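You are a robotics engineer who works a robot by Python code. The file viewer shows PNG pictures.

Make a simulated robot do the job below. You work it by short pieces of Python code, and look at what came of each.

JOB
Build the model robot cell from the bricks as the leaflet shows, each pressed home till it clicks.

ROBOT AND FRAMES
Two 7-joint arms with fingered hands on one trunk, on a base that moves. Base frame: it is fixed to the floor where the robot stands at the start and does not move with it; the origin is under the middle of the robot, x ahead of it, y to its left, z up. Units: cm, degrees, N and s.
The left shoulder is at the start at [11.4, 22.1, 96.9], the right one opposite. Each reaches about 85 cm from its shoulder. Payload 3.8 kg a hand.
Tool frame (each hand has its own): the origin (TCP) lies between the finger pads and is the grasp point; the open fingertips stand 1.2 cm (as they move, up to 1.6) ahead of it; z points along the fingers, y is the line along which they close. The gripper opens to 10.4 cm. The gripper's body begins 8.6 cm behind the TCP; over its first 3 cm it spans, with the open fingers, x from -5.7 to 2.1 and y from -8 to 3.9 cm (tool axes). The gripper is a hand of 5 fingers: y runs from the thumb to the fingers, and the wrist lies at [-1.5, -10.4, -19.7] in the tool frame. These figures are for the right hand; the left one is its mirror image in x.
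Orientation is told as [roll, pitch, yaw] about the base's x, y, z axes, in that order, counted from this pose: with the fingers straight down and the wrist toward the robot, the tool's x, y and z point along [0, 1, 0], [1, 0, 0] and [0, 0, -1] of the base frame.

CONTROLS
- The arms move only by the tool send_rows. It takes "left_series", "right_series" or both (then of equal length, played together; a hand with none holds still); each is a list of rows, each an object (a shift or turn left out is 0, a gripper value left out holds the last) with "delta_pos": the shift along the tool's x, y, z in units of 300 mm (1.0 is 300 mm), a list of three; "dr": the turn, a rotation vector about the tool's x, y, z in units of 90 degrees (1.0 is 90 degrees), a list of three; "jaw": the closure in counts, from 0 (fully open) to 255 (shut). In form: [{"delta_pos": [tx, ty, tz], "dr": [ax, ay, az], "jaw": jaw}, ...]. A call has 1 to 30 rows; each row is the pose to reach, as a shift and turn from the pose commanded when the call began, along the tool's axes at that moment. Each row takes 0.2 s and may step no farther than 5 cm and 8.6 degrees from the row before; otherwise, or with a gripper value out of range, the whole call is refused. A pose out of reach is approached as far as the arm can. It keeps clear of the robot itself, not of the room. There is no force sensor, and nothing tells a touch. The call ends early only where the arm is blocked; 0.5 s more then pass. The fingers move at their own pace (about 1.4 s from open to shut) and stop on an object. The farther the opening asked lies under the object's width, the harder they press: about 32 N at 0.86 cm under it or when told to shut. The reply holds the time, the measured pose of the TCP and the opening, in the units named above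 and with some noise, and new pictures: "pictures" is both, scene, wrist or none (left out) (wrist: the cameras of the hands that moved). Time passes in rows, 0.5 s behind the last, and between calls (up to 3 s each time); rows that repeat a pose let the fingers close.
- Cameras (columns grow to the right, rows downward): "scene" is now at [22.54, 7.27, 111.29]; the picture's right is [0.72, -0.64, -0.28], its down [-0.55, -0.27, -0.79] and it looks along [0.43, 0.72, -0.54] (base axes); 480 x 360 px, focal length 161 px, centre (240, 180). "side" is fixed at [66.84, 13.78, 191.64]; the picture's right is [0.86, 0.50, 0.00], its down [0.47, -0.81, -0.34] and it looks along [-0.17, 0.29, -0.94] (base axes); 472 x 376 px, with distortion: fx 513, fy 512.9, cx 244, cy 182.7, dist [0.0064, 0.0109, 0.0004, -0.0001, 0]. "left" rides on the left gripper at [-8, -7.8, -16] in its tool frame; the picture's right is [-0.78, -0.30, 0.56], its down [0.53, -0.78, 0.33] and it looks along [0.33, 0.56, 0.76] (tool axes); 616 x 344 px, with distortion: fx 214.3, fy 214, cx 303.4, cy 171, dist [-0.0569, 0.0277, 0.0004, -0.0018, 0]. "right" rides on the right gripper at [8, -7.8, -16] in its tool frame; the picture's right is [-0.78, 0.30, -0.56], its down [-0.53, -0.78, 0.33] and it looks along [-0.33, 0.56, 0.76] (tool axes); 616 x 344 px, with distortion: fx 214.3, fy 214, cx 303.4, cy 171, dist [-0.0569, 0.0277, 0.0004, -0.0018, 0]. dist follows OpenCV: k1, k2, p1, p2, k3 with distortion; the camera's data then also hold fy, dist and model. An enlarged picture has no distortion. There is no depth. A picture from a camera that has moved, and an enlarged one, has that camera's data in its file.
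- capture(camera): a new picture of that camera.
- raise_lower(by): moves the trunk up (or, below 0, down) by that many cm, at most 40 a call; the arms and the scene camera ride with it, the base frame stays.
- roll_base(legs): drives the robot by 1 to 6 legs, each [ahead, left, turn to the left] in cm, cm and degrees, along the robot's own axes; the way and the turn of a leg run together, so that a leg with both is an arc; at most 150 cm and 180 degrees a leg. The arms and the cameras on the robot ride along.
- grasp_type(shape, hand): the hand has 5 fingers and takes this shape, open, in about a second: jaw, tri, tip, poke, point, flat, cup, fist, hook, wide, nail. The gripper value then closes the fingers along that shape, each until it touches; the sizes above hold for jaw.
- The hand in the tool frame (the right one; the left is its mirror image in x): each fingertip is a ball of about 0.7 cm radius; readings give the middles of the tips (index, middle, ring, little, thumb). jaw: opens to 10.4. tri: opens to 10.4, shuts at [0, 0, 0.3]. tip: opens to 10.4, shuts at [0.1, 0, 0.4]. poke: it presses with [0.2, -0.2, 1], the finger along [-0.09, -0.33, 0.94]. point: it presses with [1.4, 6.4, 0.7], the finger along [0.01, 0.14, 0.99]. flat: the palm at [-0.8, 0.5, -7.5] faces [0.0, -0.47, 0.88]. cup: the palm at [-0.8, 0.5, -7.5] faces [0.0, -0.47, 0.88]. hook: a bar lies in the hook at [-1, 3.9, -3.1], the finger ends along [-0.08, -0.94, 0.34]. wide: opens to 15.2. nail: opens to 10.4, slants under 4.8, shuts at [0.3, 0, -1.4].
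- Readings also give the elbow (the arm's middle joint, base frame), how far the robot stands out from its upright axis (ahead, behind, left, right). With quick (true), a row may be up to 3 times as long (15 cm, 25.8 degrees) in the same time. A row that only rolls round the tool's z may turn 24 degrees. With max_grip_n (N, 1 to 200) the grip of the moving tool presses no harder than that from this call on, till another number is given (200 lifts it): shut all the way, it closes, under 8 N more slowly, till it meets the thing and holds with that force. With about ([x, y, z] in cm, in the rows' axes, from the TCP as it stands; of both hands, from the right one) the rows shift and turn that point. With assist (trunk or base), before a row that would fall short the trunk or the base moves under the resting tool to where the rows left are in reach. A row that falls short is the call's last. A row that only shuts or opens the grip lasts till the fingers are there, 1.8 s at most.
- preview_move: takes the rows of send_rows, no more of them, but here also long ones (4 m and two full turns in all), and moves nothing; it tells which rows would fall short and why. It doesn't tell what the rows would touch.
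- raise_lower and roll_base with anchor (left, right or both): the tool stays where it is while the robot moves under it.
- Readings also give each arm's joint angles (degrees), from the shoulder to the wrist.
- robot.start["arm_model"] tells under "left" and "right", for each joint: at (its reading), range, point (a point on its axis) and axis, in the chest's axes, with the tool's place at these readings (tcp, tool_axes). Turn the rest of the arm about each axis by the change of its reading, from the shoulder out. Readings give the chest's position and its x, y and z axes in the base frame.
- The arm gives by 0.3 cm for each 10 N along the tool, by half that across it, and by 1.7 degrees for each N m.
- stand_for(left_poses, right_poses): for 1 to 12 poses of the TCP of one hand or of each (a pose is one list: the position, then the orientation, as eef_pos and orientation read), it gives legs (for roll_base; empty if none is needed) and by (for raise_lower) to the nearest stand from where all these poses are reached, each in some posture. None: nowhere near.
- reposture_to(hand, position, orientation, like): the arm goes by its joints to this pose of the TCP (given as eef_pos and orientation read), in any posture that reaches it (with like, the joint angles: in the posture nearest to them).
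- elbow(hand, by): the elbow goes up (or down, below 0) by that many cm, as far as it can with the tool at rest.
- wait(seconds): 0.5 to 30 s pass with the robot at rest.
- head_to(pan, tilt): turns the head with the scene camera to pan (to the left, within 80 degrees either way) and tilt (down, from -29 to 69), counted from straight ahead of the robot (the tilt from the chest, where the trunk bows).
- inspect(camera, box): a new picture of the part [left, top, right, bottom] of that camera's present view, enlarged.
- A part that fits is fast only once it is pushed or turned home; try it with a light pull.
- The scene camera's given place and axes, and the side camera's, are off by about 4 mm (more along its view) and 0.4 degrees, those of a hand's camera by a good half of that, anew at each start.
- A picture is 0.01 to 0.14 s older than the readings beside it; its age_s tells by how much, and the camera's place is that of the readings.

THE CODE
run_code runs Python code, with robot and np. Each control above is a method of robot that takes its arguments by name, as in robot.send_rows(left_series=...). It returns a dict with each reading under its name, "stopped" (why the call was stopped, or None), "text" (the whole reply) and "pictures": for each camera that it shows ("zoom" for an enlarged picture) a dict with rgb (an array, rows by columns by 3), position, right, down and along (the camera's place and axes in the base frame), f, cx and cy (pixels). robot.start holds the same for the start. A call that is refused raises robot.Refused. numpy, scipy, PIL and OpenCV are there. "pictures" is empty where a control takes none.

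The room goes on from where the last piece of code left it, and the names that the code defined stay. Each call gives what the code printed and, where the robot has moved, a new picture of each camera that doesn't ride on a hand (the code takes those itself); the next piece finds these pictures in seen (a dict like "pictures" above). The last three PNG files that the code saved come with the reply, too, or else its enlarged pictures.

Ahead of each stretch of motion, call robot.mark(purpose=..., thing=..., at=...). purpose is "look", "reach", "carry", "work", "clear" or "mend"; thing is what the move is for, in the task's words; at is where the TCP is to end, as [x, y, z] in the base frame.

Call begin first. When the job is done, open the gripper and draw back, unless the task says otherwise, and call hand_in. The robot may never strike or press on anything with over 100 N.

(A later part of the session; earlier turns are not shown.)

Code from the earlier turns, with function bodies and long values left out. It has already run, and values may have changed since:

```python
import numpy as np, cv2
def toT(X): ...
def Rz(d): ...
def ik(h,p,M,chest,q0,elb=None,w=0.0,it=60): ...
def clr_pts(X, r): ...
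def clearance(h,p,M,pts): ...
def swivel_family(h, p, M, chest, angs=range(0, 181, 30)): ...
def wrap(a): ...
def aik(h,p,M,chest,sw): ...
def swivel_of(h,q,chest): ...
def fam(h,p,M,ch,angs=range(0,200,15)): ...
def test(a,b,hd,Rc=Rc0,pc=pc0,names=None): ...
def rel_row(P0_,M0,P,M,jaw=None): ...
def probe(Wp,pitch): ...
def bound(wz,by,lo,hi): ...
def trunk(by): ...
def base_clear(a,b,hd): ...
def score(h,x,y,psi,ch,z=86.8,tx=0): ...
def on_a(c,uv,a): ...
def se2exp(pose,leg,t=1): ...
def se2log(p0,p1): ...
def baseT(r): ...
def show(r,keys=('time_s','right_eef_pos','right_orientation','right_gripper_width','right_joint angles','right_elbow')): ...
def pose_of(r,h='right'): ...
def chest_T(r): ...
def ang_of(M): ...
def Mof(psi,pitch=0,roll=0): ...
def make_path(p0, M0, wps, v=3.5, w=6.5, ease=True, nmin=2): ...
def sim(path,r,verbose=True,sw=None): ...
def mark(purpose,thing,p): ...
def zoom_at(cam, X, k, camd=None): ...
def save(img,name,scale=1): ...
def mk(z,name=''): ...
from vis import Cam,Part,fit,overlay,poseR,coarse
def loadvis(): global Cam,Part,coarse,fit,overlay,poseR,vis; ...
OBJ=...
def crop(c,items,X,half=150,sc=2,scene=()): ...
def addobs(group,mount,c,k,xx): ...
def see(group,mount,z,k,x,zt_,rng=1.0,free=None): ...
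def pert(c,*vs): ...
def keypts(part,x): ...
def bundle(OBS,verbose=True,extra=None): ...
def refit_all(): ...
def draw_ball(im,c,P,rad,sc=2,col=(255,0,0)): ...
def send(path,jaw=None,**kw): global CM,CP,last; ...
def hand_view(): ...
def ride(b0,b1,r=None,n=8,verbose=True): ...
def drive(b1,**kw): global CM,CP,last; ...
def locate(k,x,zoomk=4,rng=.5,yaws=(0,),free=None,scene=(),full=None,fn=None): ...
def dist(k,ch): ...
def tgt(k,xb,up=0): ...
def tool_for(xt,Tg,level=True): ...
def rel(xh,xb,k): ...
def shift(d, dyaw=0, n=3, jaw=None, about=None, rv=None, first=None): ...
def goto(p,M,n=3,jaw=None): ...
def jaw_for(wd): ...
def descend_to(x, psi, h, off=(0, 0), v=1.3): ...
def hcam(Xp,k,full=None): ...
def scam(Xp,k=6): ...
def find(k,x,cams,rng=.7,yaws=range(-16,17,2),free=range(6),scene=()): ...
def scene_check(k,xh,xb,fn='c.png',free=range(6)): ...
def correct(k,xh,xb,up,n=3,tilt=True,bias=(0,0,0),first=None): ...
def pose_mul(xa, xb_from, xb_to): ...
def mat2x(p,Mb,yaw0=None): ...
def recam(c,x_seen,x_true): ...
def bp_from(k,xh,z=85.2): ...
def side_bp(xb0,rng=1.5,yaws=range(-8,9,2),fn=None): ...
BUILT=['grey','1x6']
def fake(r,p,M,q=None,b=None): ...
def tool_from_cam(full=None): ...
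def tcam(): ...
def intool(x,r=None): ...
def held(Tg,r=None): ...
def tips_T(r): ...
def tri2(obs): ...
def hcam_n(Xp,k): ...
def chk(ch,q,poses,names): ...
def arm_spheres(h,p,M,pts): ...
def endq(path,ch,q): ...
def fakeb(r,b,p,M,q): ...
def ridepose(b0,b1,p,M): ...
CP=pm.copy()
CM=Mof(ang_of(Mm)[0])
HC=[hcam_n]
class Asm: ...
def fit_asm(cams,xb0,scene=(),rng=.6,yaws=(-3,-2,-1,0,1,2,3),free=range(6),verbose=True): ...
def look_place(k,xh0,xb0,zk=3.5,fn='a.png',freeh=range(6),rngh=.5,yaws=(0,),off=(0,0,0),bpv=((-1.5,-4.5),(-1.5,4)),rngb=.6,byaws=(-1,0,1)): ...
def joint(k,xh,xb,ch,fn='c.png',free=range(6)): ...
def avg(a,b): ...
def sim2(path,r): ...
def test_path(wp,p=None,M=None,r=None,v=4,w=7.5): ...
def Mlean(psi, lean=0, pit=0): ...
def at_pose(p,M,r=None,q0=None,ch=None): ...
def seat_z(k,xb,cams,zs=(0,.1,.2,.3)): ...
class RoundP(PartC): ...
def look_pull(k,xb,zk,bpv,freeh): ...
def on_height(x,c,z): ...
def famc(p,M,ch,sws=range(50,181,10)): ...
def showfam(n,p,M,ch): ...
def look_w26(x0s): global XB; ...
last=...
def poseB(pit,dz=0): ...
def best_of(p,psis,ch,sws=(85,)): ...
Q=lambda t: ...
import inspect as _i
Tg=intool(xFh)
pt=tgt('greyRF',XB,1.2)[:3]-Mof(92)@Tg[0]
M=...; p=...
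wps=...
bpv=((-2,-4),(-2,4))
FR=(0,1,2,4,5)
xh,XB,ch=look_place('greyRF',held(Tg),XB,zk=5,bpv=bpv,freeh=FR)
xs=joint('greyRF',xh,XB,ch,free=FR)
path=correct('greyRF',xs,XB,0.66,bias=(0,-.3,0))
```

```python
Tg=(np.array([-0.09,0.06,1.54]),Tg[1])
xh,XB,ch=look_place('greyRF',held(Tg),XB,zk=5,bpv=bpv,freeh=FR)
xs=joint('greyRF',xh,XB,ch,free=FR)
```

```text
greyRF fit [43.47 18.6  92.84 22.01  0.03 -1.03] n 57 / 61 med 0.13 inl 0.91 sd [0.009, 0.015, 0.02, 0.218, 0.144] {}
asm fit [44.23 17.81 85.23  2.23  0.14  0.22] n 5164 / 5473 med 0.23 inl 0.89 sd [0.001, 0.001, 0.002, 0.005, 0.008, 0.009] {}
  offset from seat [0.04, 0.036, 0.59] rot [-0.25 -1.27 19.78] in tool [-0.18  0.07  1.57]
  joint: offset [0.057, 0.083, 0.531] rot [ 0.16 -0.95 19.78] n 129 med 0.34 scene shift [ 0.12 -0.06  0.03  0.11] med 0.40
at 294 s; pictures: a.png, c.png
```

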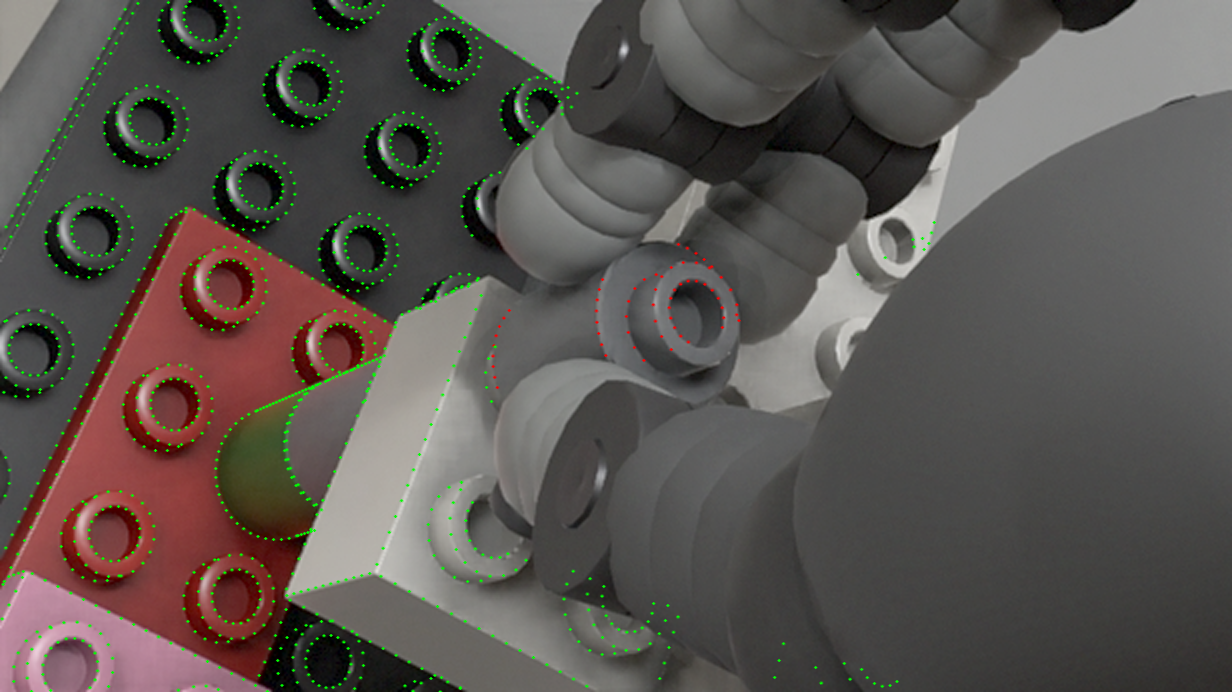

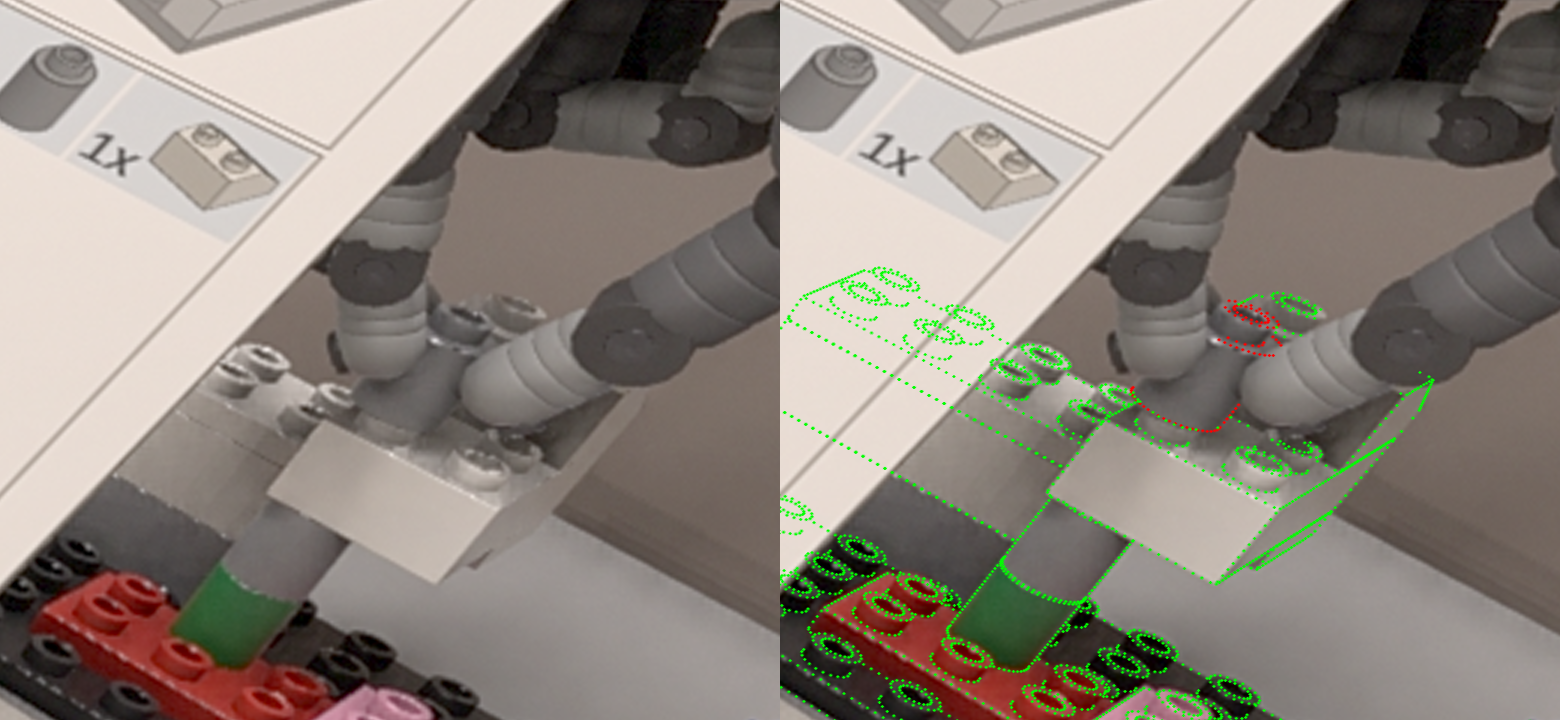

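```python
Tg=intool(xs)
mark('work','grey 1x1 round brick',CP+[-.05,-.06,-.3])
r=shift([-0.05,-0.06,-0.3],n=3,first=1,rv=(0,.5,0),about=xs[:3]+(CP-pose_of(last)[0]))
xh,XB,ch=look_place('greyRF',held(Tg),XB,zk=5,bpv=bpv,freeh=FR)
xs=joint('greyRF',xh,XB,ch,free=FR)
```

```text
t 294.8 stop None {} cmd [43.22 18.53 94.13] [91.99 -1.12  0.72] 
  meas-cmd [ 0.03 -0.08  0.08] [0.08 0.08 0.01] w 0.79 tips [[0.87, 0.61, 0.41], [-0.94, 1.12, 0.44], [-0.03, -1.33, 0.31]] 
  q [98.0, 104.0, -66.2, 52.3, 111.9, -81.1, -51.9] elb [ 19. -10. 106.] sw 76
greyRF fit [43.18 18.59 92.89 22.12 -0.73  2.05] n 74 / 79 med 0.33 inl 0.80 sd [0.02, 0.041, 0.048, 0.565, 0.268] {}
asm fit [44.25 18.   85.25  2.31  0.11  0.08] n 5070 / 5390 med 0.24 inl 0.89 sd [0.001, 0.001, 0.002, 0.005, 0.009, 0.01] {}
  offset from seat [-0.258, -0.15, 0.621] rot [-0.46  2.06 19.81] in tool [ 0.03 -0.04  1.33]
  joint: offset [-0.22, -0.095, 0.518] rot [-0.38  2.43 19.81] n 136 med 0.41 scene shift [ 0.11 -0.22  0.02 -0.03] med 0.40
at 295 s; pictures: scene, side, a.png, c.png
```

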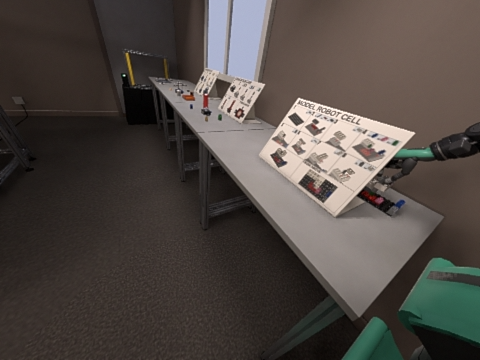

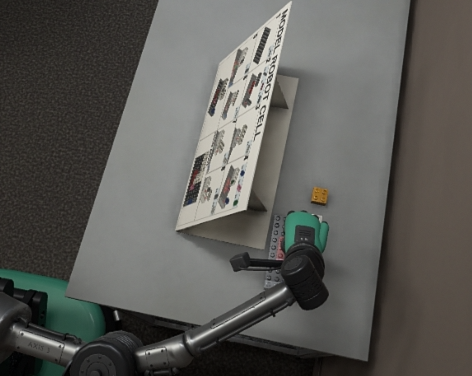

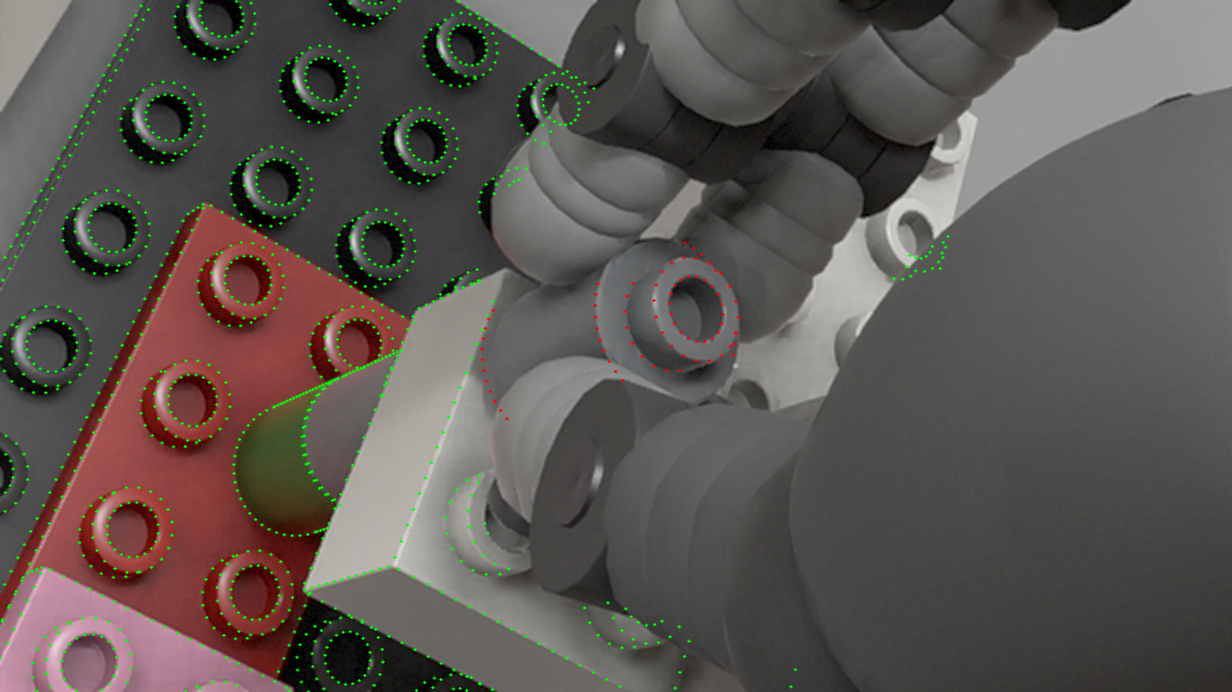

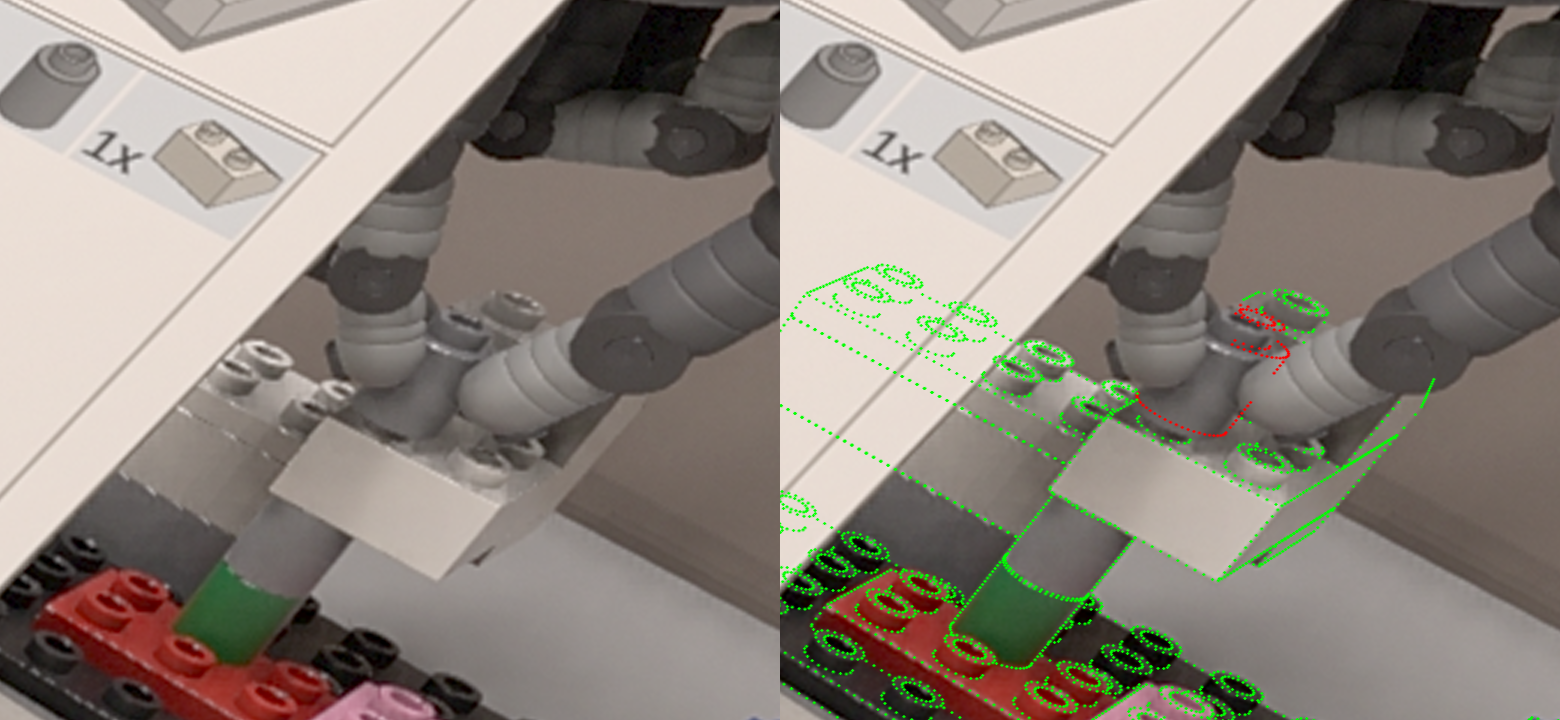

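```python
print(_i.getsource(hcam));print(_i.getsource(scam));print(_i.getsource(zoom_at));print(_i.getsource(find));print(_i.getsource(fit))
c6=HC[0](xs[:3]+[0,0,.8],9)
save(overlay(c6,[]),'a.png')
```

```text
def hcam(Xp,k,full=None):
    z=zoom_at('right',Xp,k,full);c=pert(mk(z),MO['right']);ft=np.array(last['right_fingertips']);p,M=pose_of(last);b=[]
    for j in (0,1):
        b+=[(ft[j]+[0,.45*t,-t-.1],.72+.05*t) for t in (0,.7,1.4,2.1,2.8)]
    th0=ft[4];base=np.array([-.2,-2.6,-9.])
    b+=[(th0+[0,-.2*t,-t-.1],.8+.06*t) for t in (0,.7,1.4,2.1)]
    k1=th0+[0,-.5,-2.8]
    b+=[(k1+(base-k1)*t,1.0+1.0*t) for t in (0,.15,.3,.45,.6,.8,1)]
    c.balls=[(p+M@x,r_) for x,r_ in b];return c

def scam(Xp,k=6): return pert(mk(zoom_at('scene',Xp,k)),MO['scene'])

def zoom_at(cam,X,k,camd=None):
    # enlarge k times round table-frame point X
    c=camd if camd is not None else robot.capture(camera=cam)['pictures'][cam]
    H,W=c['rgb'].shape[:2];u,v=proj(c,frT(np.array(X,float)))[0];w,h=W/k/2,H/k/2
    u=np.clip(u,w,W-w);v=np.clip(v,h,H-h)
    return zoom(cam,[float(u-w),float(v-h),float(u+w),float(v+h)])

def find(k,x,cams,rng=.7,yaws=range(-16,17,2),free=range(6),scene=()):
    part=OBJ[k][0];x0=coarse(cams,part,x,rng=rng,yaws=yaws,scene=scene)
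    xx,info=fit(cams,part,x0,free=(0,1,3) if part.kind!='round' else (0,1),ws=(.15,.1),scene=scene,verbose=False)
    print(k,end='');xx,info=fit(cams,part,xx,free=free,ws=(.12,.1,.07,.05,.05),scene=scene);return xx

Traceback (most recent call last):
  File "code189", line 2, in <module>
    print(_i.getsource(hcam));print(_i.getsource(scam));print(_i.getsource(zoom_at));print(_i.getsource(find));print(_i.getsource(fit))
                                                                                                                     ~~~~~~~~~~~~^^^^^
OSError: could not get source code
at 295 s; pictures: none, as the robot has not moved
```

```python
from PIL import Image
c6=HC[0](xs[:3]+[0,0,.8],7)
im=overlay(c6,[]);print(im.shape)
def stretch(im,lo=40,hi=190): return np.clip((im.astype(float)-lo)/(hi-lo)*255,0,255).astype(np.uint8)
save(stretch(im),'a.png')
cs=scam(xs[:3]+[0,0,.3],12);im2=overlay(cs,[],sc=3);save(stretch(im2,40,220),'c.png')
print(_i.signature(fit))
```

```text
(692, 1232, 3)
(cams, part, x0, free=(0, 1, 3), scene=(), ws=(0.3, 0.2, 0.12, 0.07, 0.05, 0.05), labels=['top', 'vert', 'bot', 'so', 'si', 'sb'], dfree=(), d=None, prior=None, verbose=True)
at 295 s; pictures: a.png, c.png
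```

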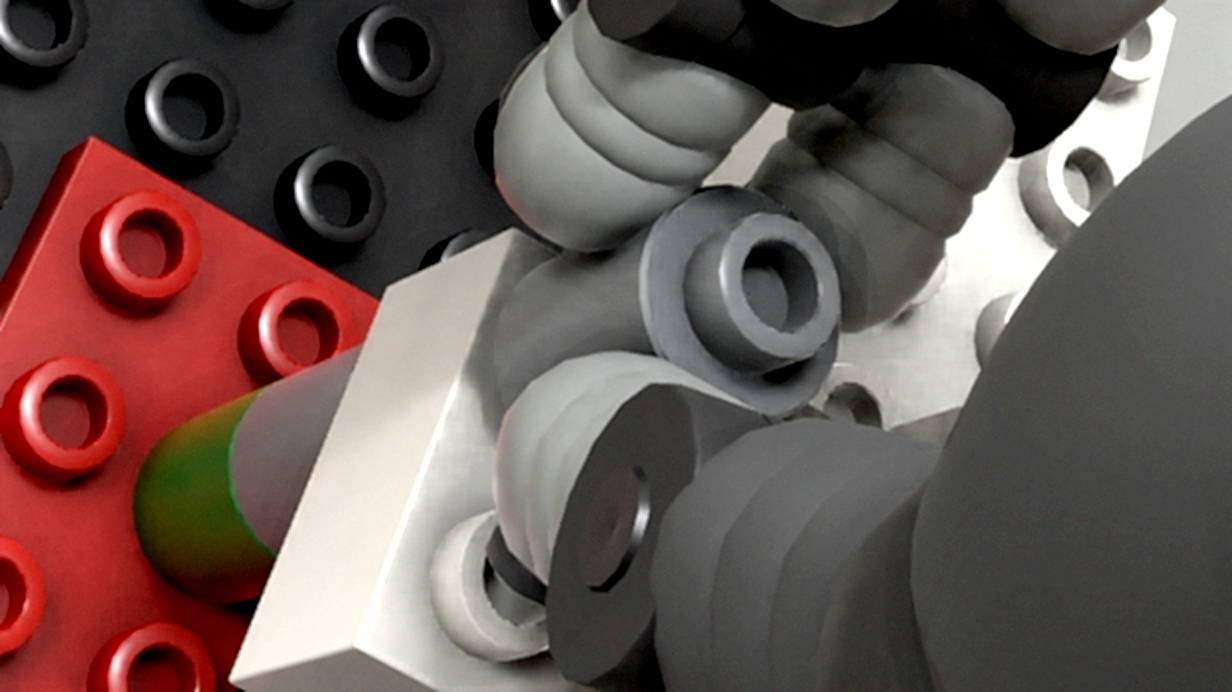

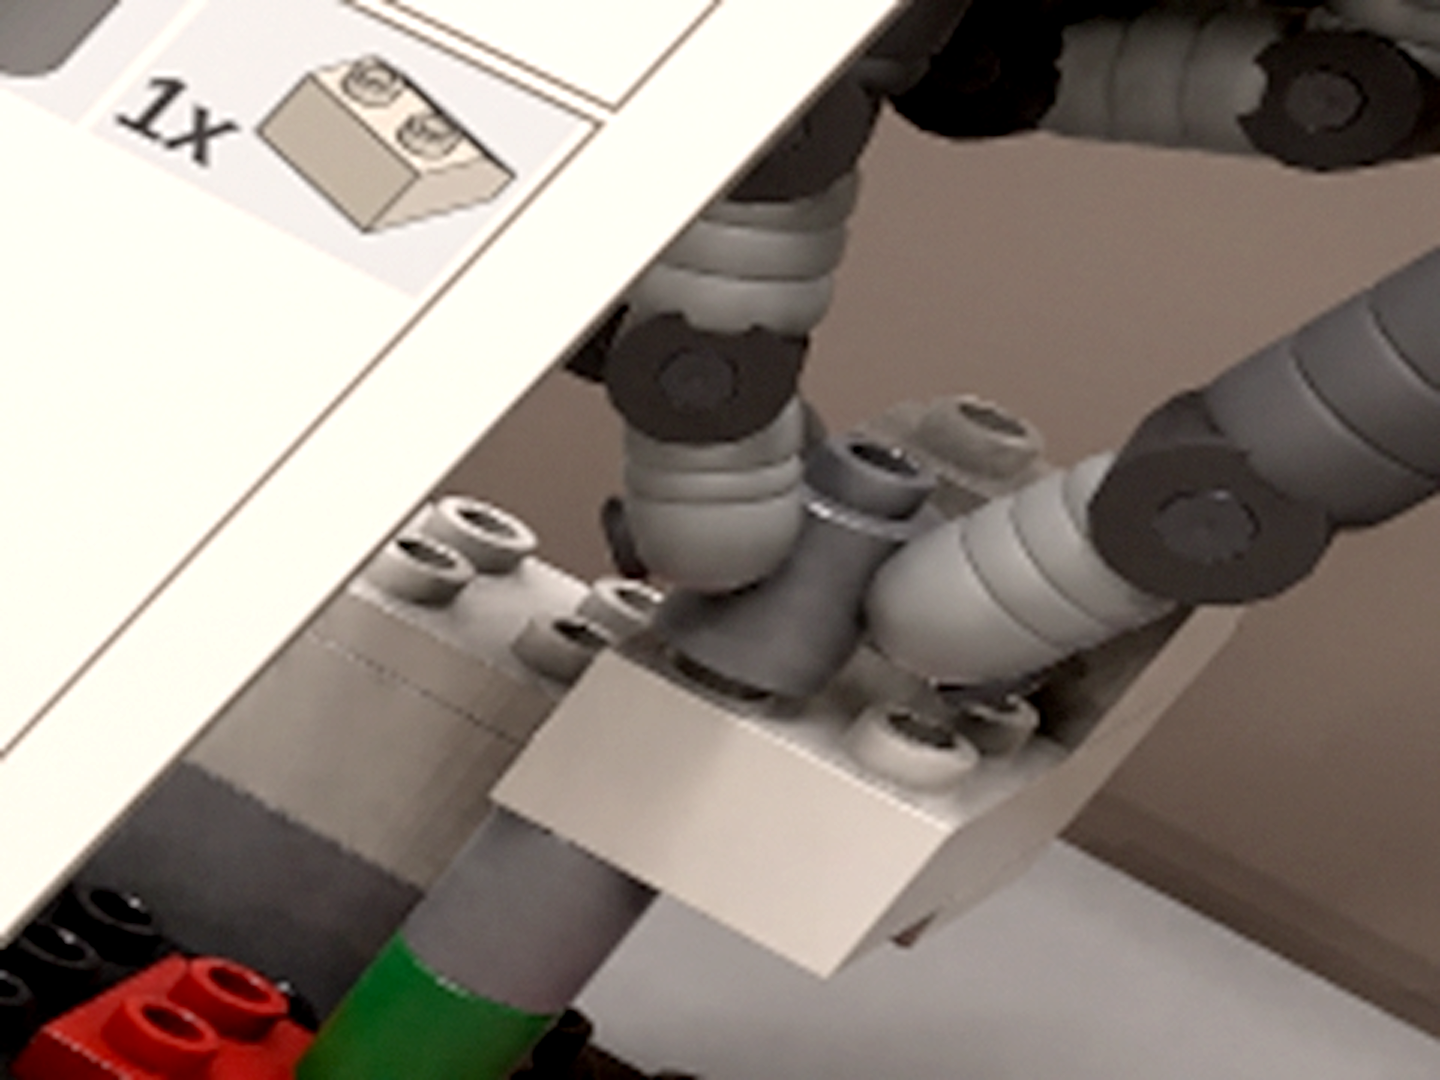

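```python
part=OBJ['greyRF'][0];A=Asm(BUILT)
cb=[c6]+[HC[0](XB[:3]+[dx,dy,1],3.5) for dx,dy in bpv]
xb,info=fit_asm(cb,XB,[(part,xs)],rng=.3,yaws=(0,))
for z in (.25,.35,.46,.55):
    for lab in (['top','so','si','sb'],['top','so','si','sb','vert','bot']):
        x0=tgt('greyRF',xb,z);x0[4:6]=[0,-.5]
        x,info=fit([c6],part,x0,free=(0,1),scene=[(A,xb)],ws=(.12,.1,.07,.05,.04),labels=lab,verbose=False)
        d,rv=rel(x,xb,'greyRF');print(z,len(lab),d.round(3),rv[:2].round(2),info['n'],'%.2f'%info['med'])
x0=tgt('greyRF',xb,.35);x0[4:6]=[0,-.5]
x1,info=fit([c6],part,x0,free=(0,1),scene=[(A,xb)],ws=(.12,.1,.07,.05,.04),labels=['top','so','si','sb'],verbose=False)
save(stretch(overlay(c6,[(part,x1),(A,xb)])),'a.png')
xb2,info0=fit_asm([cs],xb,[(part,x1)],rng=.5,yaws=(0,),free=(0,1,2,3),verbose=False);print(xb2-xb,info0['med'])
cs2=recam(cs,xb2,xb);cs2.balls=list(c6.balls)
save(stretch(overlay(cs2,[(part,x1),(A,xb)],sc=3),40,220),'c.png')
```

```text
asm fit [44.25 18.   85.25  2.32  0.1   0.1 ] n 4456 / 4722 med 0.24 inl 0.88 sd [0.001, 0.001, 0.002, 0.005, 0.009, 0.009] {}
0.25 4 [0.04 0.07 0.25] [-0.1 -0.6] 60 0.41
0.25 6 [0.03 0.07 0.25] [-0.1 -0.6] 66 0.41
0.35 4 [-0.02  0.02  0.35] [-0.1 -0.6] 63 0.29
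0.35 6 [-0.02  0.02  0.35] [-0.1 -0.6] 69 0.27
0.46 4 [-0.07 -0.04  0.46] [-0.1 -0.6] 65 0.15
0.46 6 [-0.07 -0.04  0.46] [-0.1 -0.6] 71 0.18
0.55 4 [-0.12 -0.09  0.55] [-0.1 -0.6] 67 0.30
0.55 6 [-0.12 -0.09  0.55] [-0.1 -0.6] 74 0.33
[-0.03 -0.24  0.07  0.07  0.    0.  ] 0.40703554004720977
at 295 s; pictures: a.png, c.png
```

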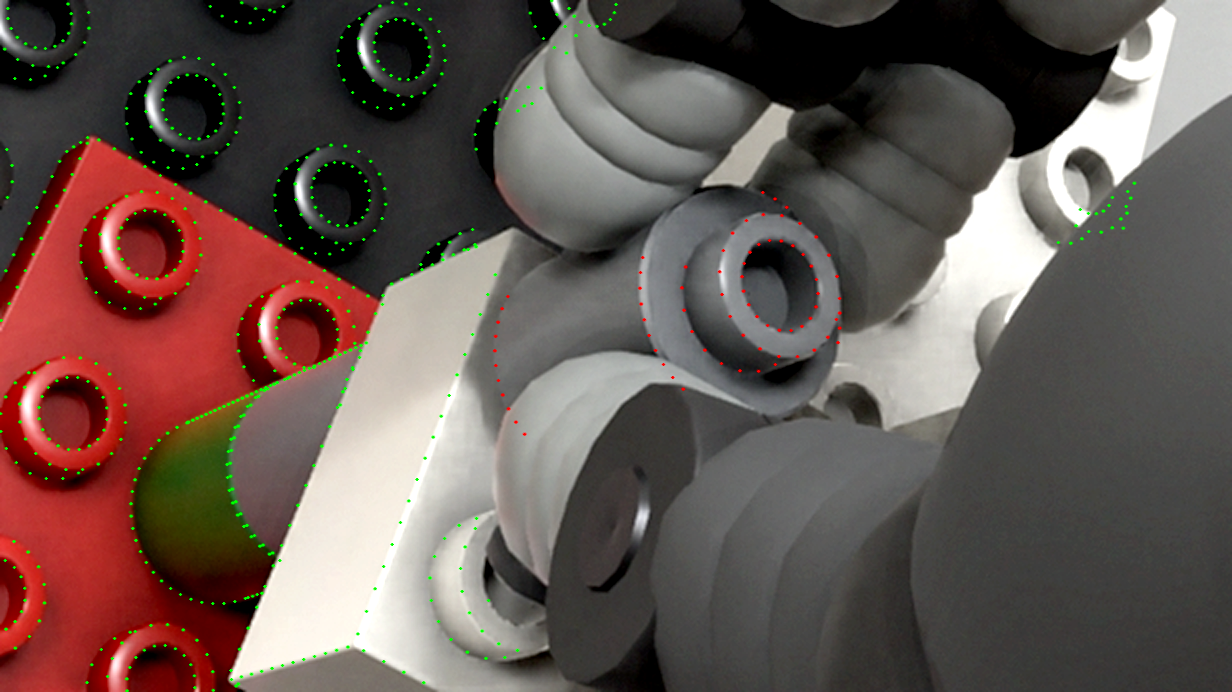

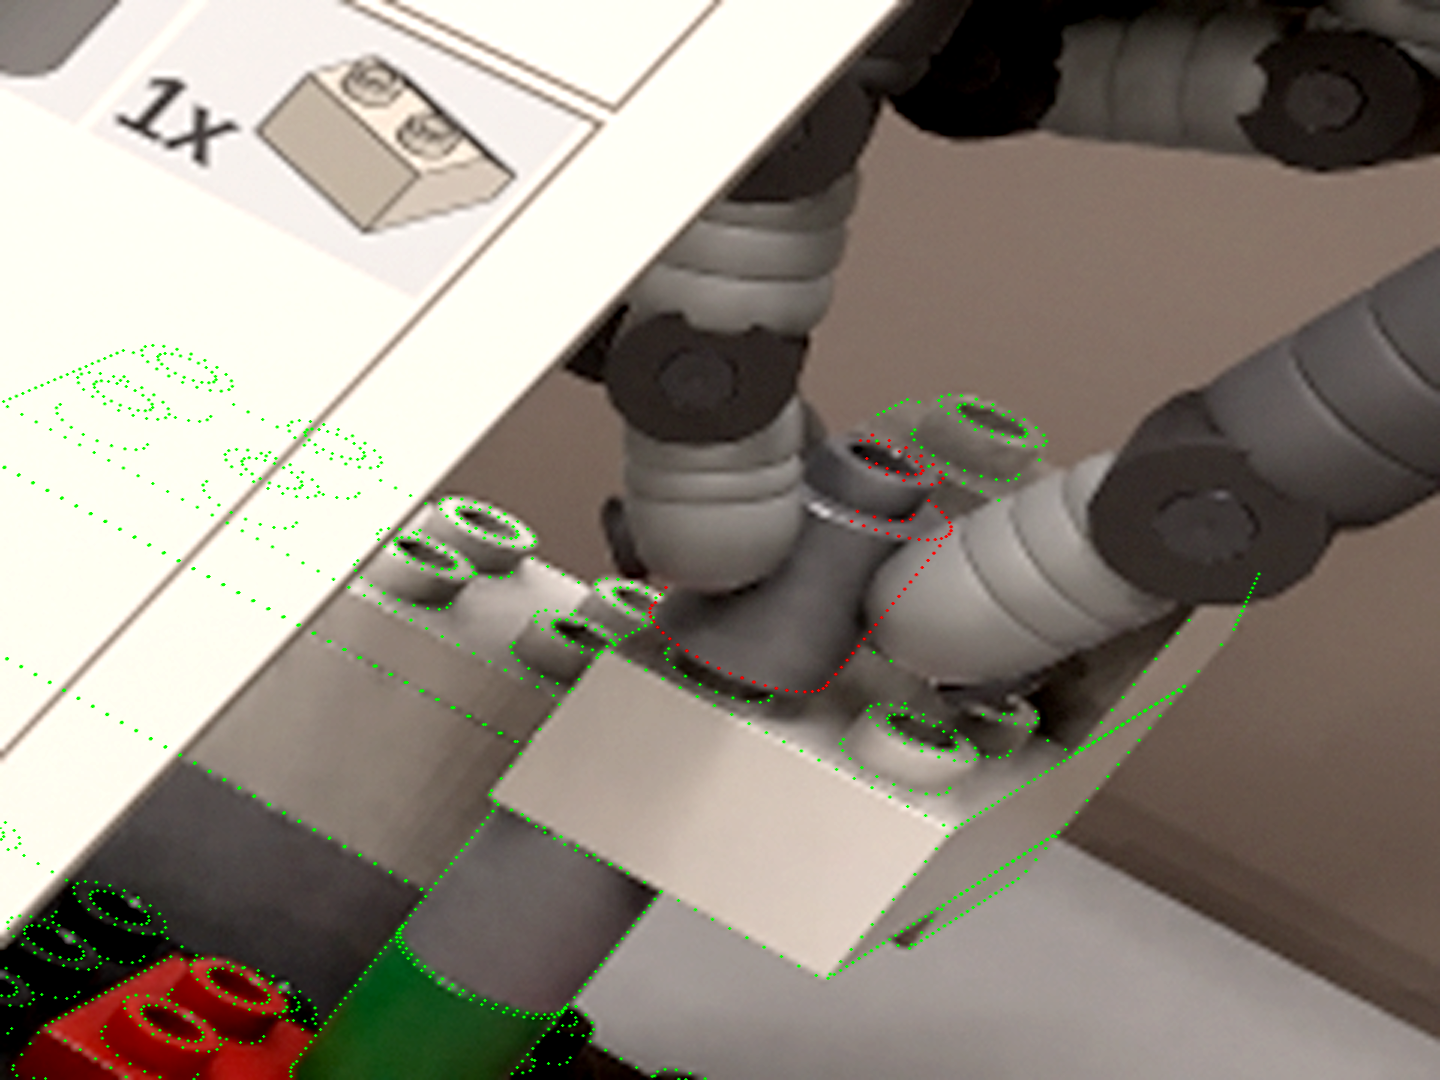

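```python
XB=xb;pre=CP.copy()
mark('work','grey 1x1 round brick',CP+[0,-.02,-1.0])
r=send(goto(CP+[0,-.02,-1.0],CM,5),jaw=255,max_grip_n=13)
def look_seat(k='greyRF'):
    global XB
    part=OBJ[k][0];A=Asm(BUILT);c6=HC[0](tgt(k,XB,.8)[:3],7)
    cb=[c6]+[HC[0](XB[:3]+[dx,dy,1],3.5) for dx,dy in bpv]
    xb,info=fit_asm(cb,np.r_[XB[:2],85.2,XB[3],0,0],[(part,tgt(k,XB,.1))],rng=.5,yaws=(-1,0,1));XB=xb
    for z in (0,.1,.2,.35):
        x,info=fit([c6],part,tgt(k,xb,z),free=(0,1),scene=[(A,xb)],ws=(.12,.1,.07,.05,.04),labels=['top','so','si','sb'],verbose=False)
        d,rv=rel(x,xb,k);print(z,d.round(3),info['n'],'%.2f'%info['med'])
    x1=tgt(k,xb,0);save(stretch(overlay(c6,[(part,x1),(A,xb)])),'a.png')
    cs=scam(x1[:3]+[0,0,.3],12);xb2,info0=fit_asm([cs],xb,[(part,x1)],rng=.5,yaws=(0,),free=(0,1,2,3),verbose=False)
    cs2=recam(cs,xb2,xb);cs2.balls=list(c6.balls)
    save(np.hstack([stretch(overlay(cs2,[],sc=3),40,220)[300:1000,400:1150],stretch(overlay(cs2,[(part,x1),(A,xb)],sc=3),40,220)[300:1000,400:1150]]),'c.png')
    return c6,cs2
c6,cs2=look_seat()
```

```text
t 296.0 stop None {} cmd [43.22 18.51 93.13] [91.99 -1.12  0.72] 
  meas-cmd [-0.13 -0.12  0.65] [ 0.39 -0.21  0.01] w 0.8 tips [[0.84, 0.49, 0.32], [-0.8, 1.1, 0.29], [0.12, -1.23, 0.25]] 
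  q [98.2, 104.8, -68.0, 53.3, 113.2, -79.6, -52.2] elb [ 18. -10. 106.] sw 78
asm fit [44.34 17.8  85.21  2.23  0.    0.12] n 4302 / 4553 med 0.24 inl 0.88 sd [0.001, 0.001, 0.002, 0.005, 0.009, 0.009] {}
0 [-0.01  0.01 -0.  ] 33 0.27
0.1 [-0.06 -0.05  0.1 ] 34 0.18
0.2 [-0.11 -0.11  0.2 ] 35 0.22
0.35 [0.03 0.06 0.35] 18 0.35
at 296 s; pictures: scene, side, a.png, c.png
```

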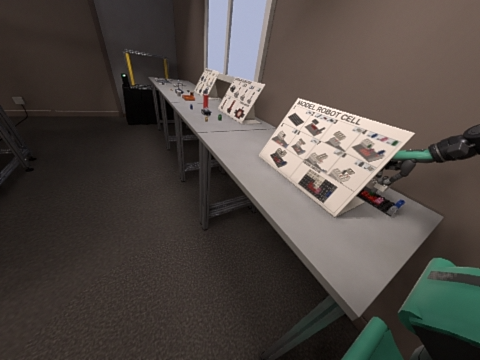

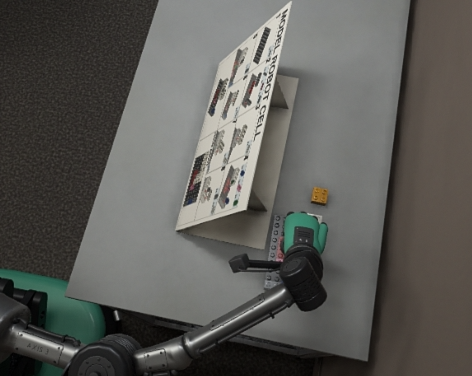

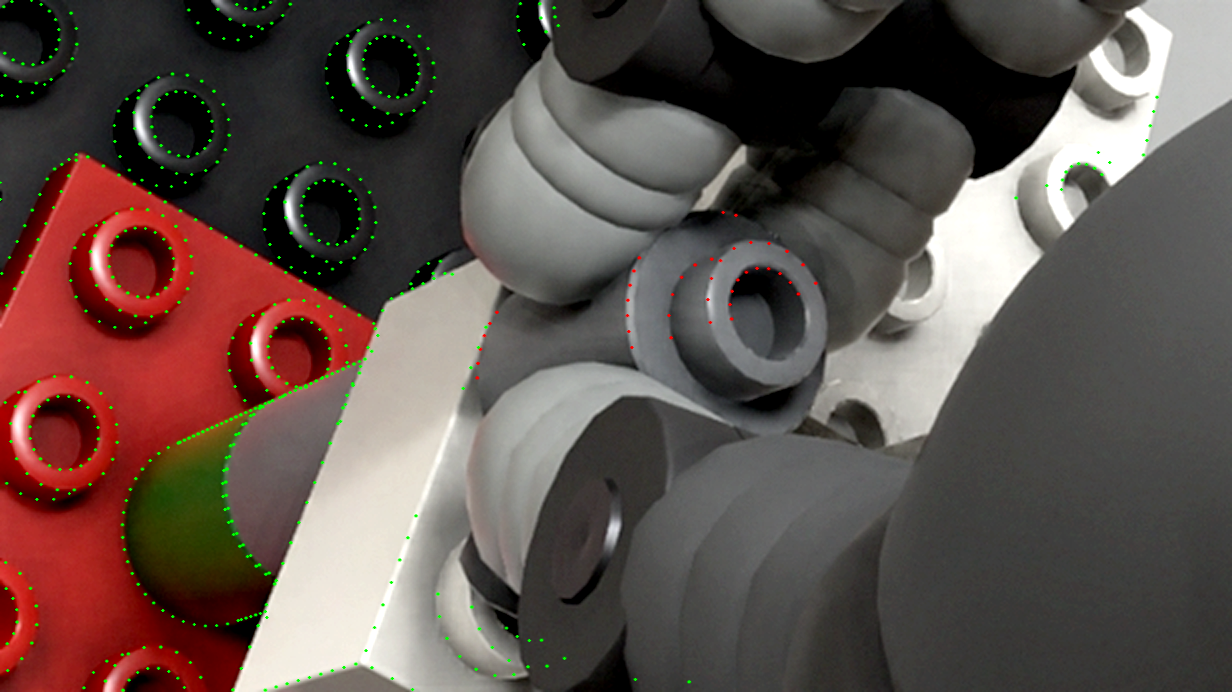

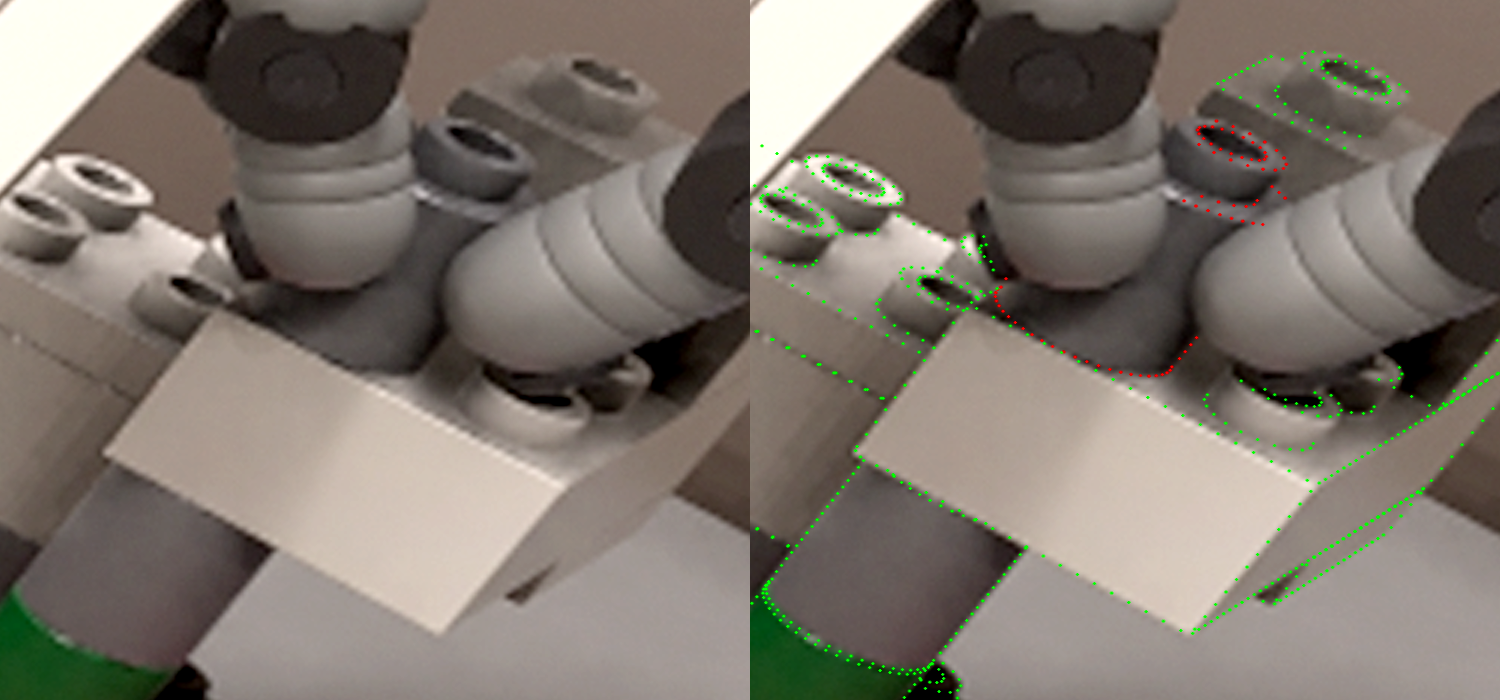

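```python
pm=pose_of(last)[0];print(pm)
goal=np.array([CP[0],CP[1],pm[2]+0.47])
mark('work','grey 1x1 round brick',goal)
r=send(goto(goal,CM,4))
xp=look_pull('greyRF',XB,5,bpv,FR)
cs=scam(tgt('greyRF',xp,0)[:3]+[0,0,-2],7);save(stretch(overlay(cs,[],sc=3),20,220),'c.png')
```

```text
[43.1  18.39 93.78]
t 297.2 stop None {} cmd [43.22 18.51 94.25] [91.99 -1.12  0.72] 
  meas-cmd [ 0.15  0.01 -0.03] [-0.02  0.08  0.11] w 0.71 tips [[0.86, 0.59, 0.37], [-0.94, 1.06, 0.38], [0.03, -1.13, 0.18]] 
  q [97.9, 104.1, -66.0, 52.3, 111.8, -81.2, -51.9] elb [ 19. -10. 106.] sw 76
plate [43.9  17.76 85.49  0.36 -0.67  2.76] med 0.24
greyRF height (fit from several starts) [(np.float64(0.23), 54, np.float64(0.04), [-0.18, -0.27]), (np.float64(0.27), 54, np.float64(0.028), [-0.32, -0.31])]
at 298 s; pictures: scene, side, a.png, c.png
```

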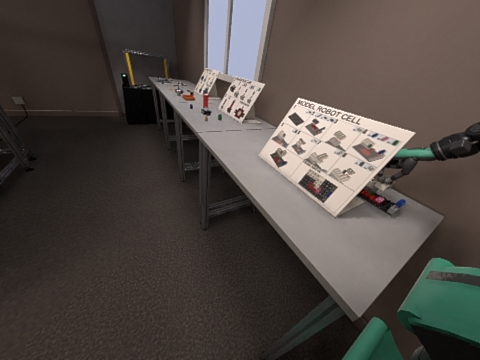

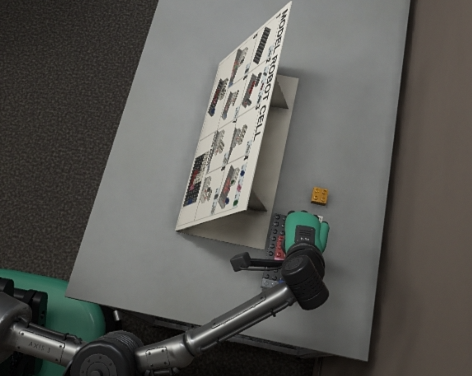

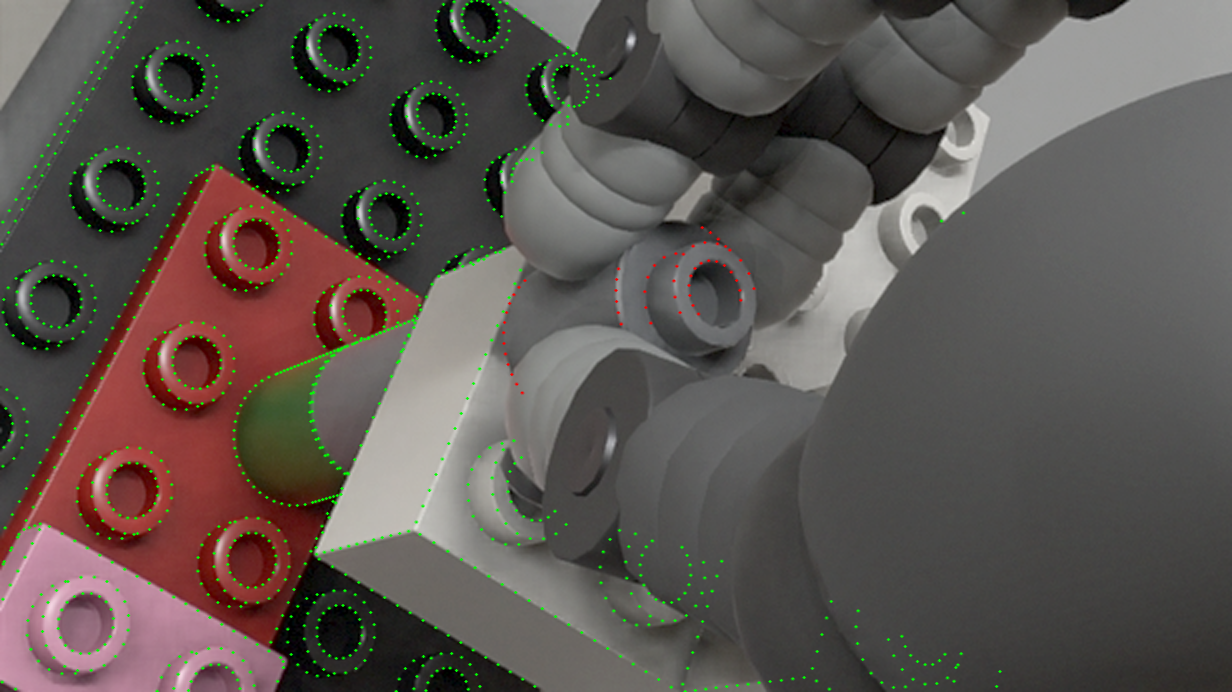

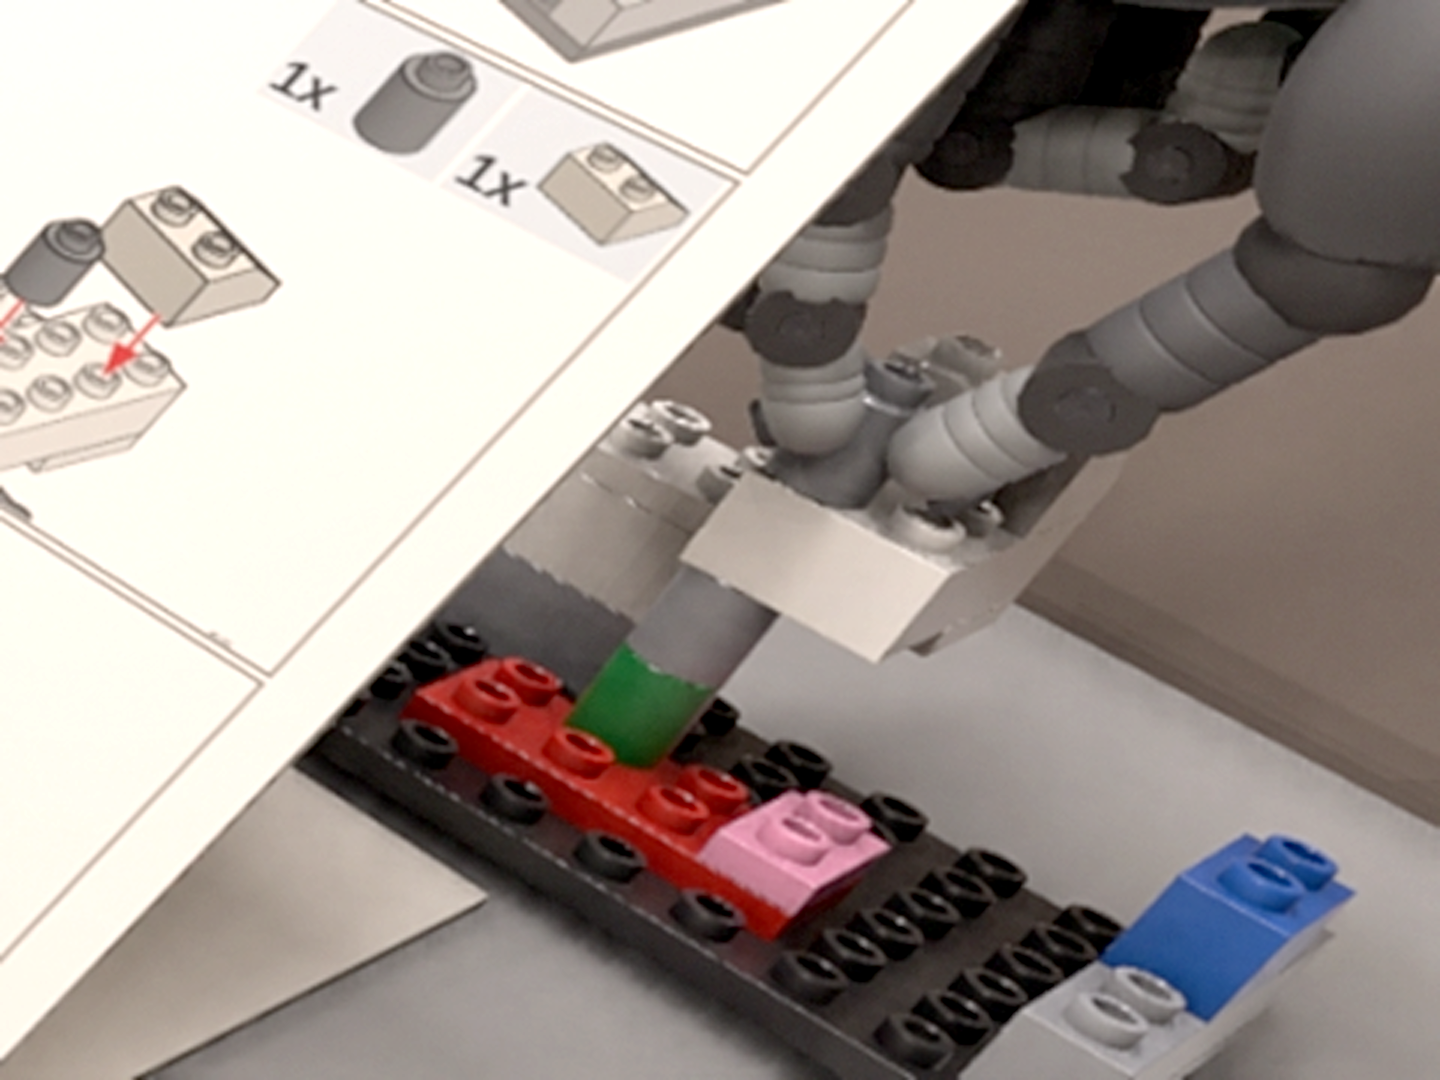

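```python
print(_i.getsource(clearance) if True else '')
p0=np.array([CP[0],CP[1],93.93])
wps=[(p0[0],p0[1],97.0,92,-1.1,.7),(41.5,14,99.5,100),(35,6,102,103)]
pth=make_path(p0,CM,wps,v=3)
print(len(pth),sim2(pth,last))
for p,M in pth:print(p,ang_of(M))
print(jaw_for(2.7),jaw_for(5))
```

```text
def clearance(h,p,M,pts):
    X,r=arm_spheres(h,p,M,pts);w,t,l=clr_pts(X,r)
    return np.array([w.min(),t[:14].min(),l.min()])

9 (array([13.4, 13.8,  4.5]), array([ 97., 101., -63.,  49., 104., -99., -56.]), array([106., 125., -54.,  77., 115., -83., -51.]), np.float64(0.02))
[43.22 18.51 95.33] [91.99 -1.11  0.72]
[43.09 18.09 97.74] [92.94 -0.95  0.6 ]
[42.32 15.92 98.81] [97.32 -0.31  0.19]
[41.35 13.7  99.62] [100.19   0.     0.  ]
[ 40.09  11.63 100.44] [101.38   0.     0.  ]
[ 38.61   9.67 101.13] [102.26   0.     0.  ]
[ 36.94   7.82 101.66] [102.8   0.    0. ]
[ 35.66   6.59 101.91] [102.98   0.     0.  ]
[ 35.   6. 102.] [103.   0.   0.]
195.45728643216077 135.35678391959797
at 298 s; pictures: none, as the robot has not moved
```

```python
p0=np.array([CP[0],CP[1],93.93])
mark('clear','grey 1x1 round brick',(35,6,102))
down=goto(p0,CM,2)
wps=[(p0[0],p0[1],95.0,92,-1.1,.7),(p0[0],p0[1],97.2,92,-1.1,.7),(41.5,14,99.5,100),(35,6,102,103)]
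up=make_path(p0,CM,wps,v=2.6)
j0=round(jaw_for(2.7))
ju=[j0 if p[2]<97 else int(np.interp(p[2],[97,101.5],[j0,0])) for p,M in up]
print([(p.round(1).tolist(),j) for (p,M),j in zip(up,ju)])
r=send(down+[(p0,CM)]+up,jaw=[255,255,j0]+ju)
BUILT.append('greyRF')
```

```text
[([43.2, 18.5, 95.2], 195), ([43.2, 18.5, 97.4], 175), ([42.6, 16.7, 98.6], 125), ([41.8, 14.7, 99.3], 96), ([40.8, 12.8, 100.0], 65), ([39.6, 10.9, 100.7], 36), ([38.2, 9.2, 101.2], 11), ([36.7, 7.6, 101.7], 0), ([35.6, 6.5, 101.9], 0), ([35.0, 6.0, 102.0], 0)]
t 301.3 stop None {} cmd [ 35.   6. 102.] [103.   0.   0.] 
  meas-cmd [ 0.19 -0.23  0.07] [ 0.43 -0.11 -0.3 ] w 9.74 tips [[0.97, 5.7, 0.25], [-0.77, 5.95, 0.44], [0.08, -5.9, 0.13]] 
  q [106.4, 125.1, -59.0, 76.6, 114.5, -99.4, -51.0] elb [ 15. -20. 105.] sw 65
at 301 s; pictures: scene, side
```

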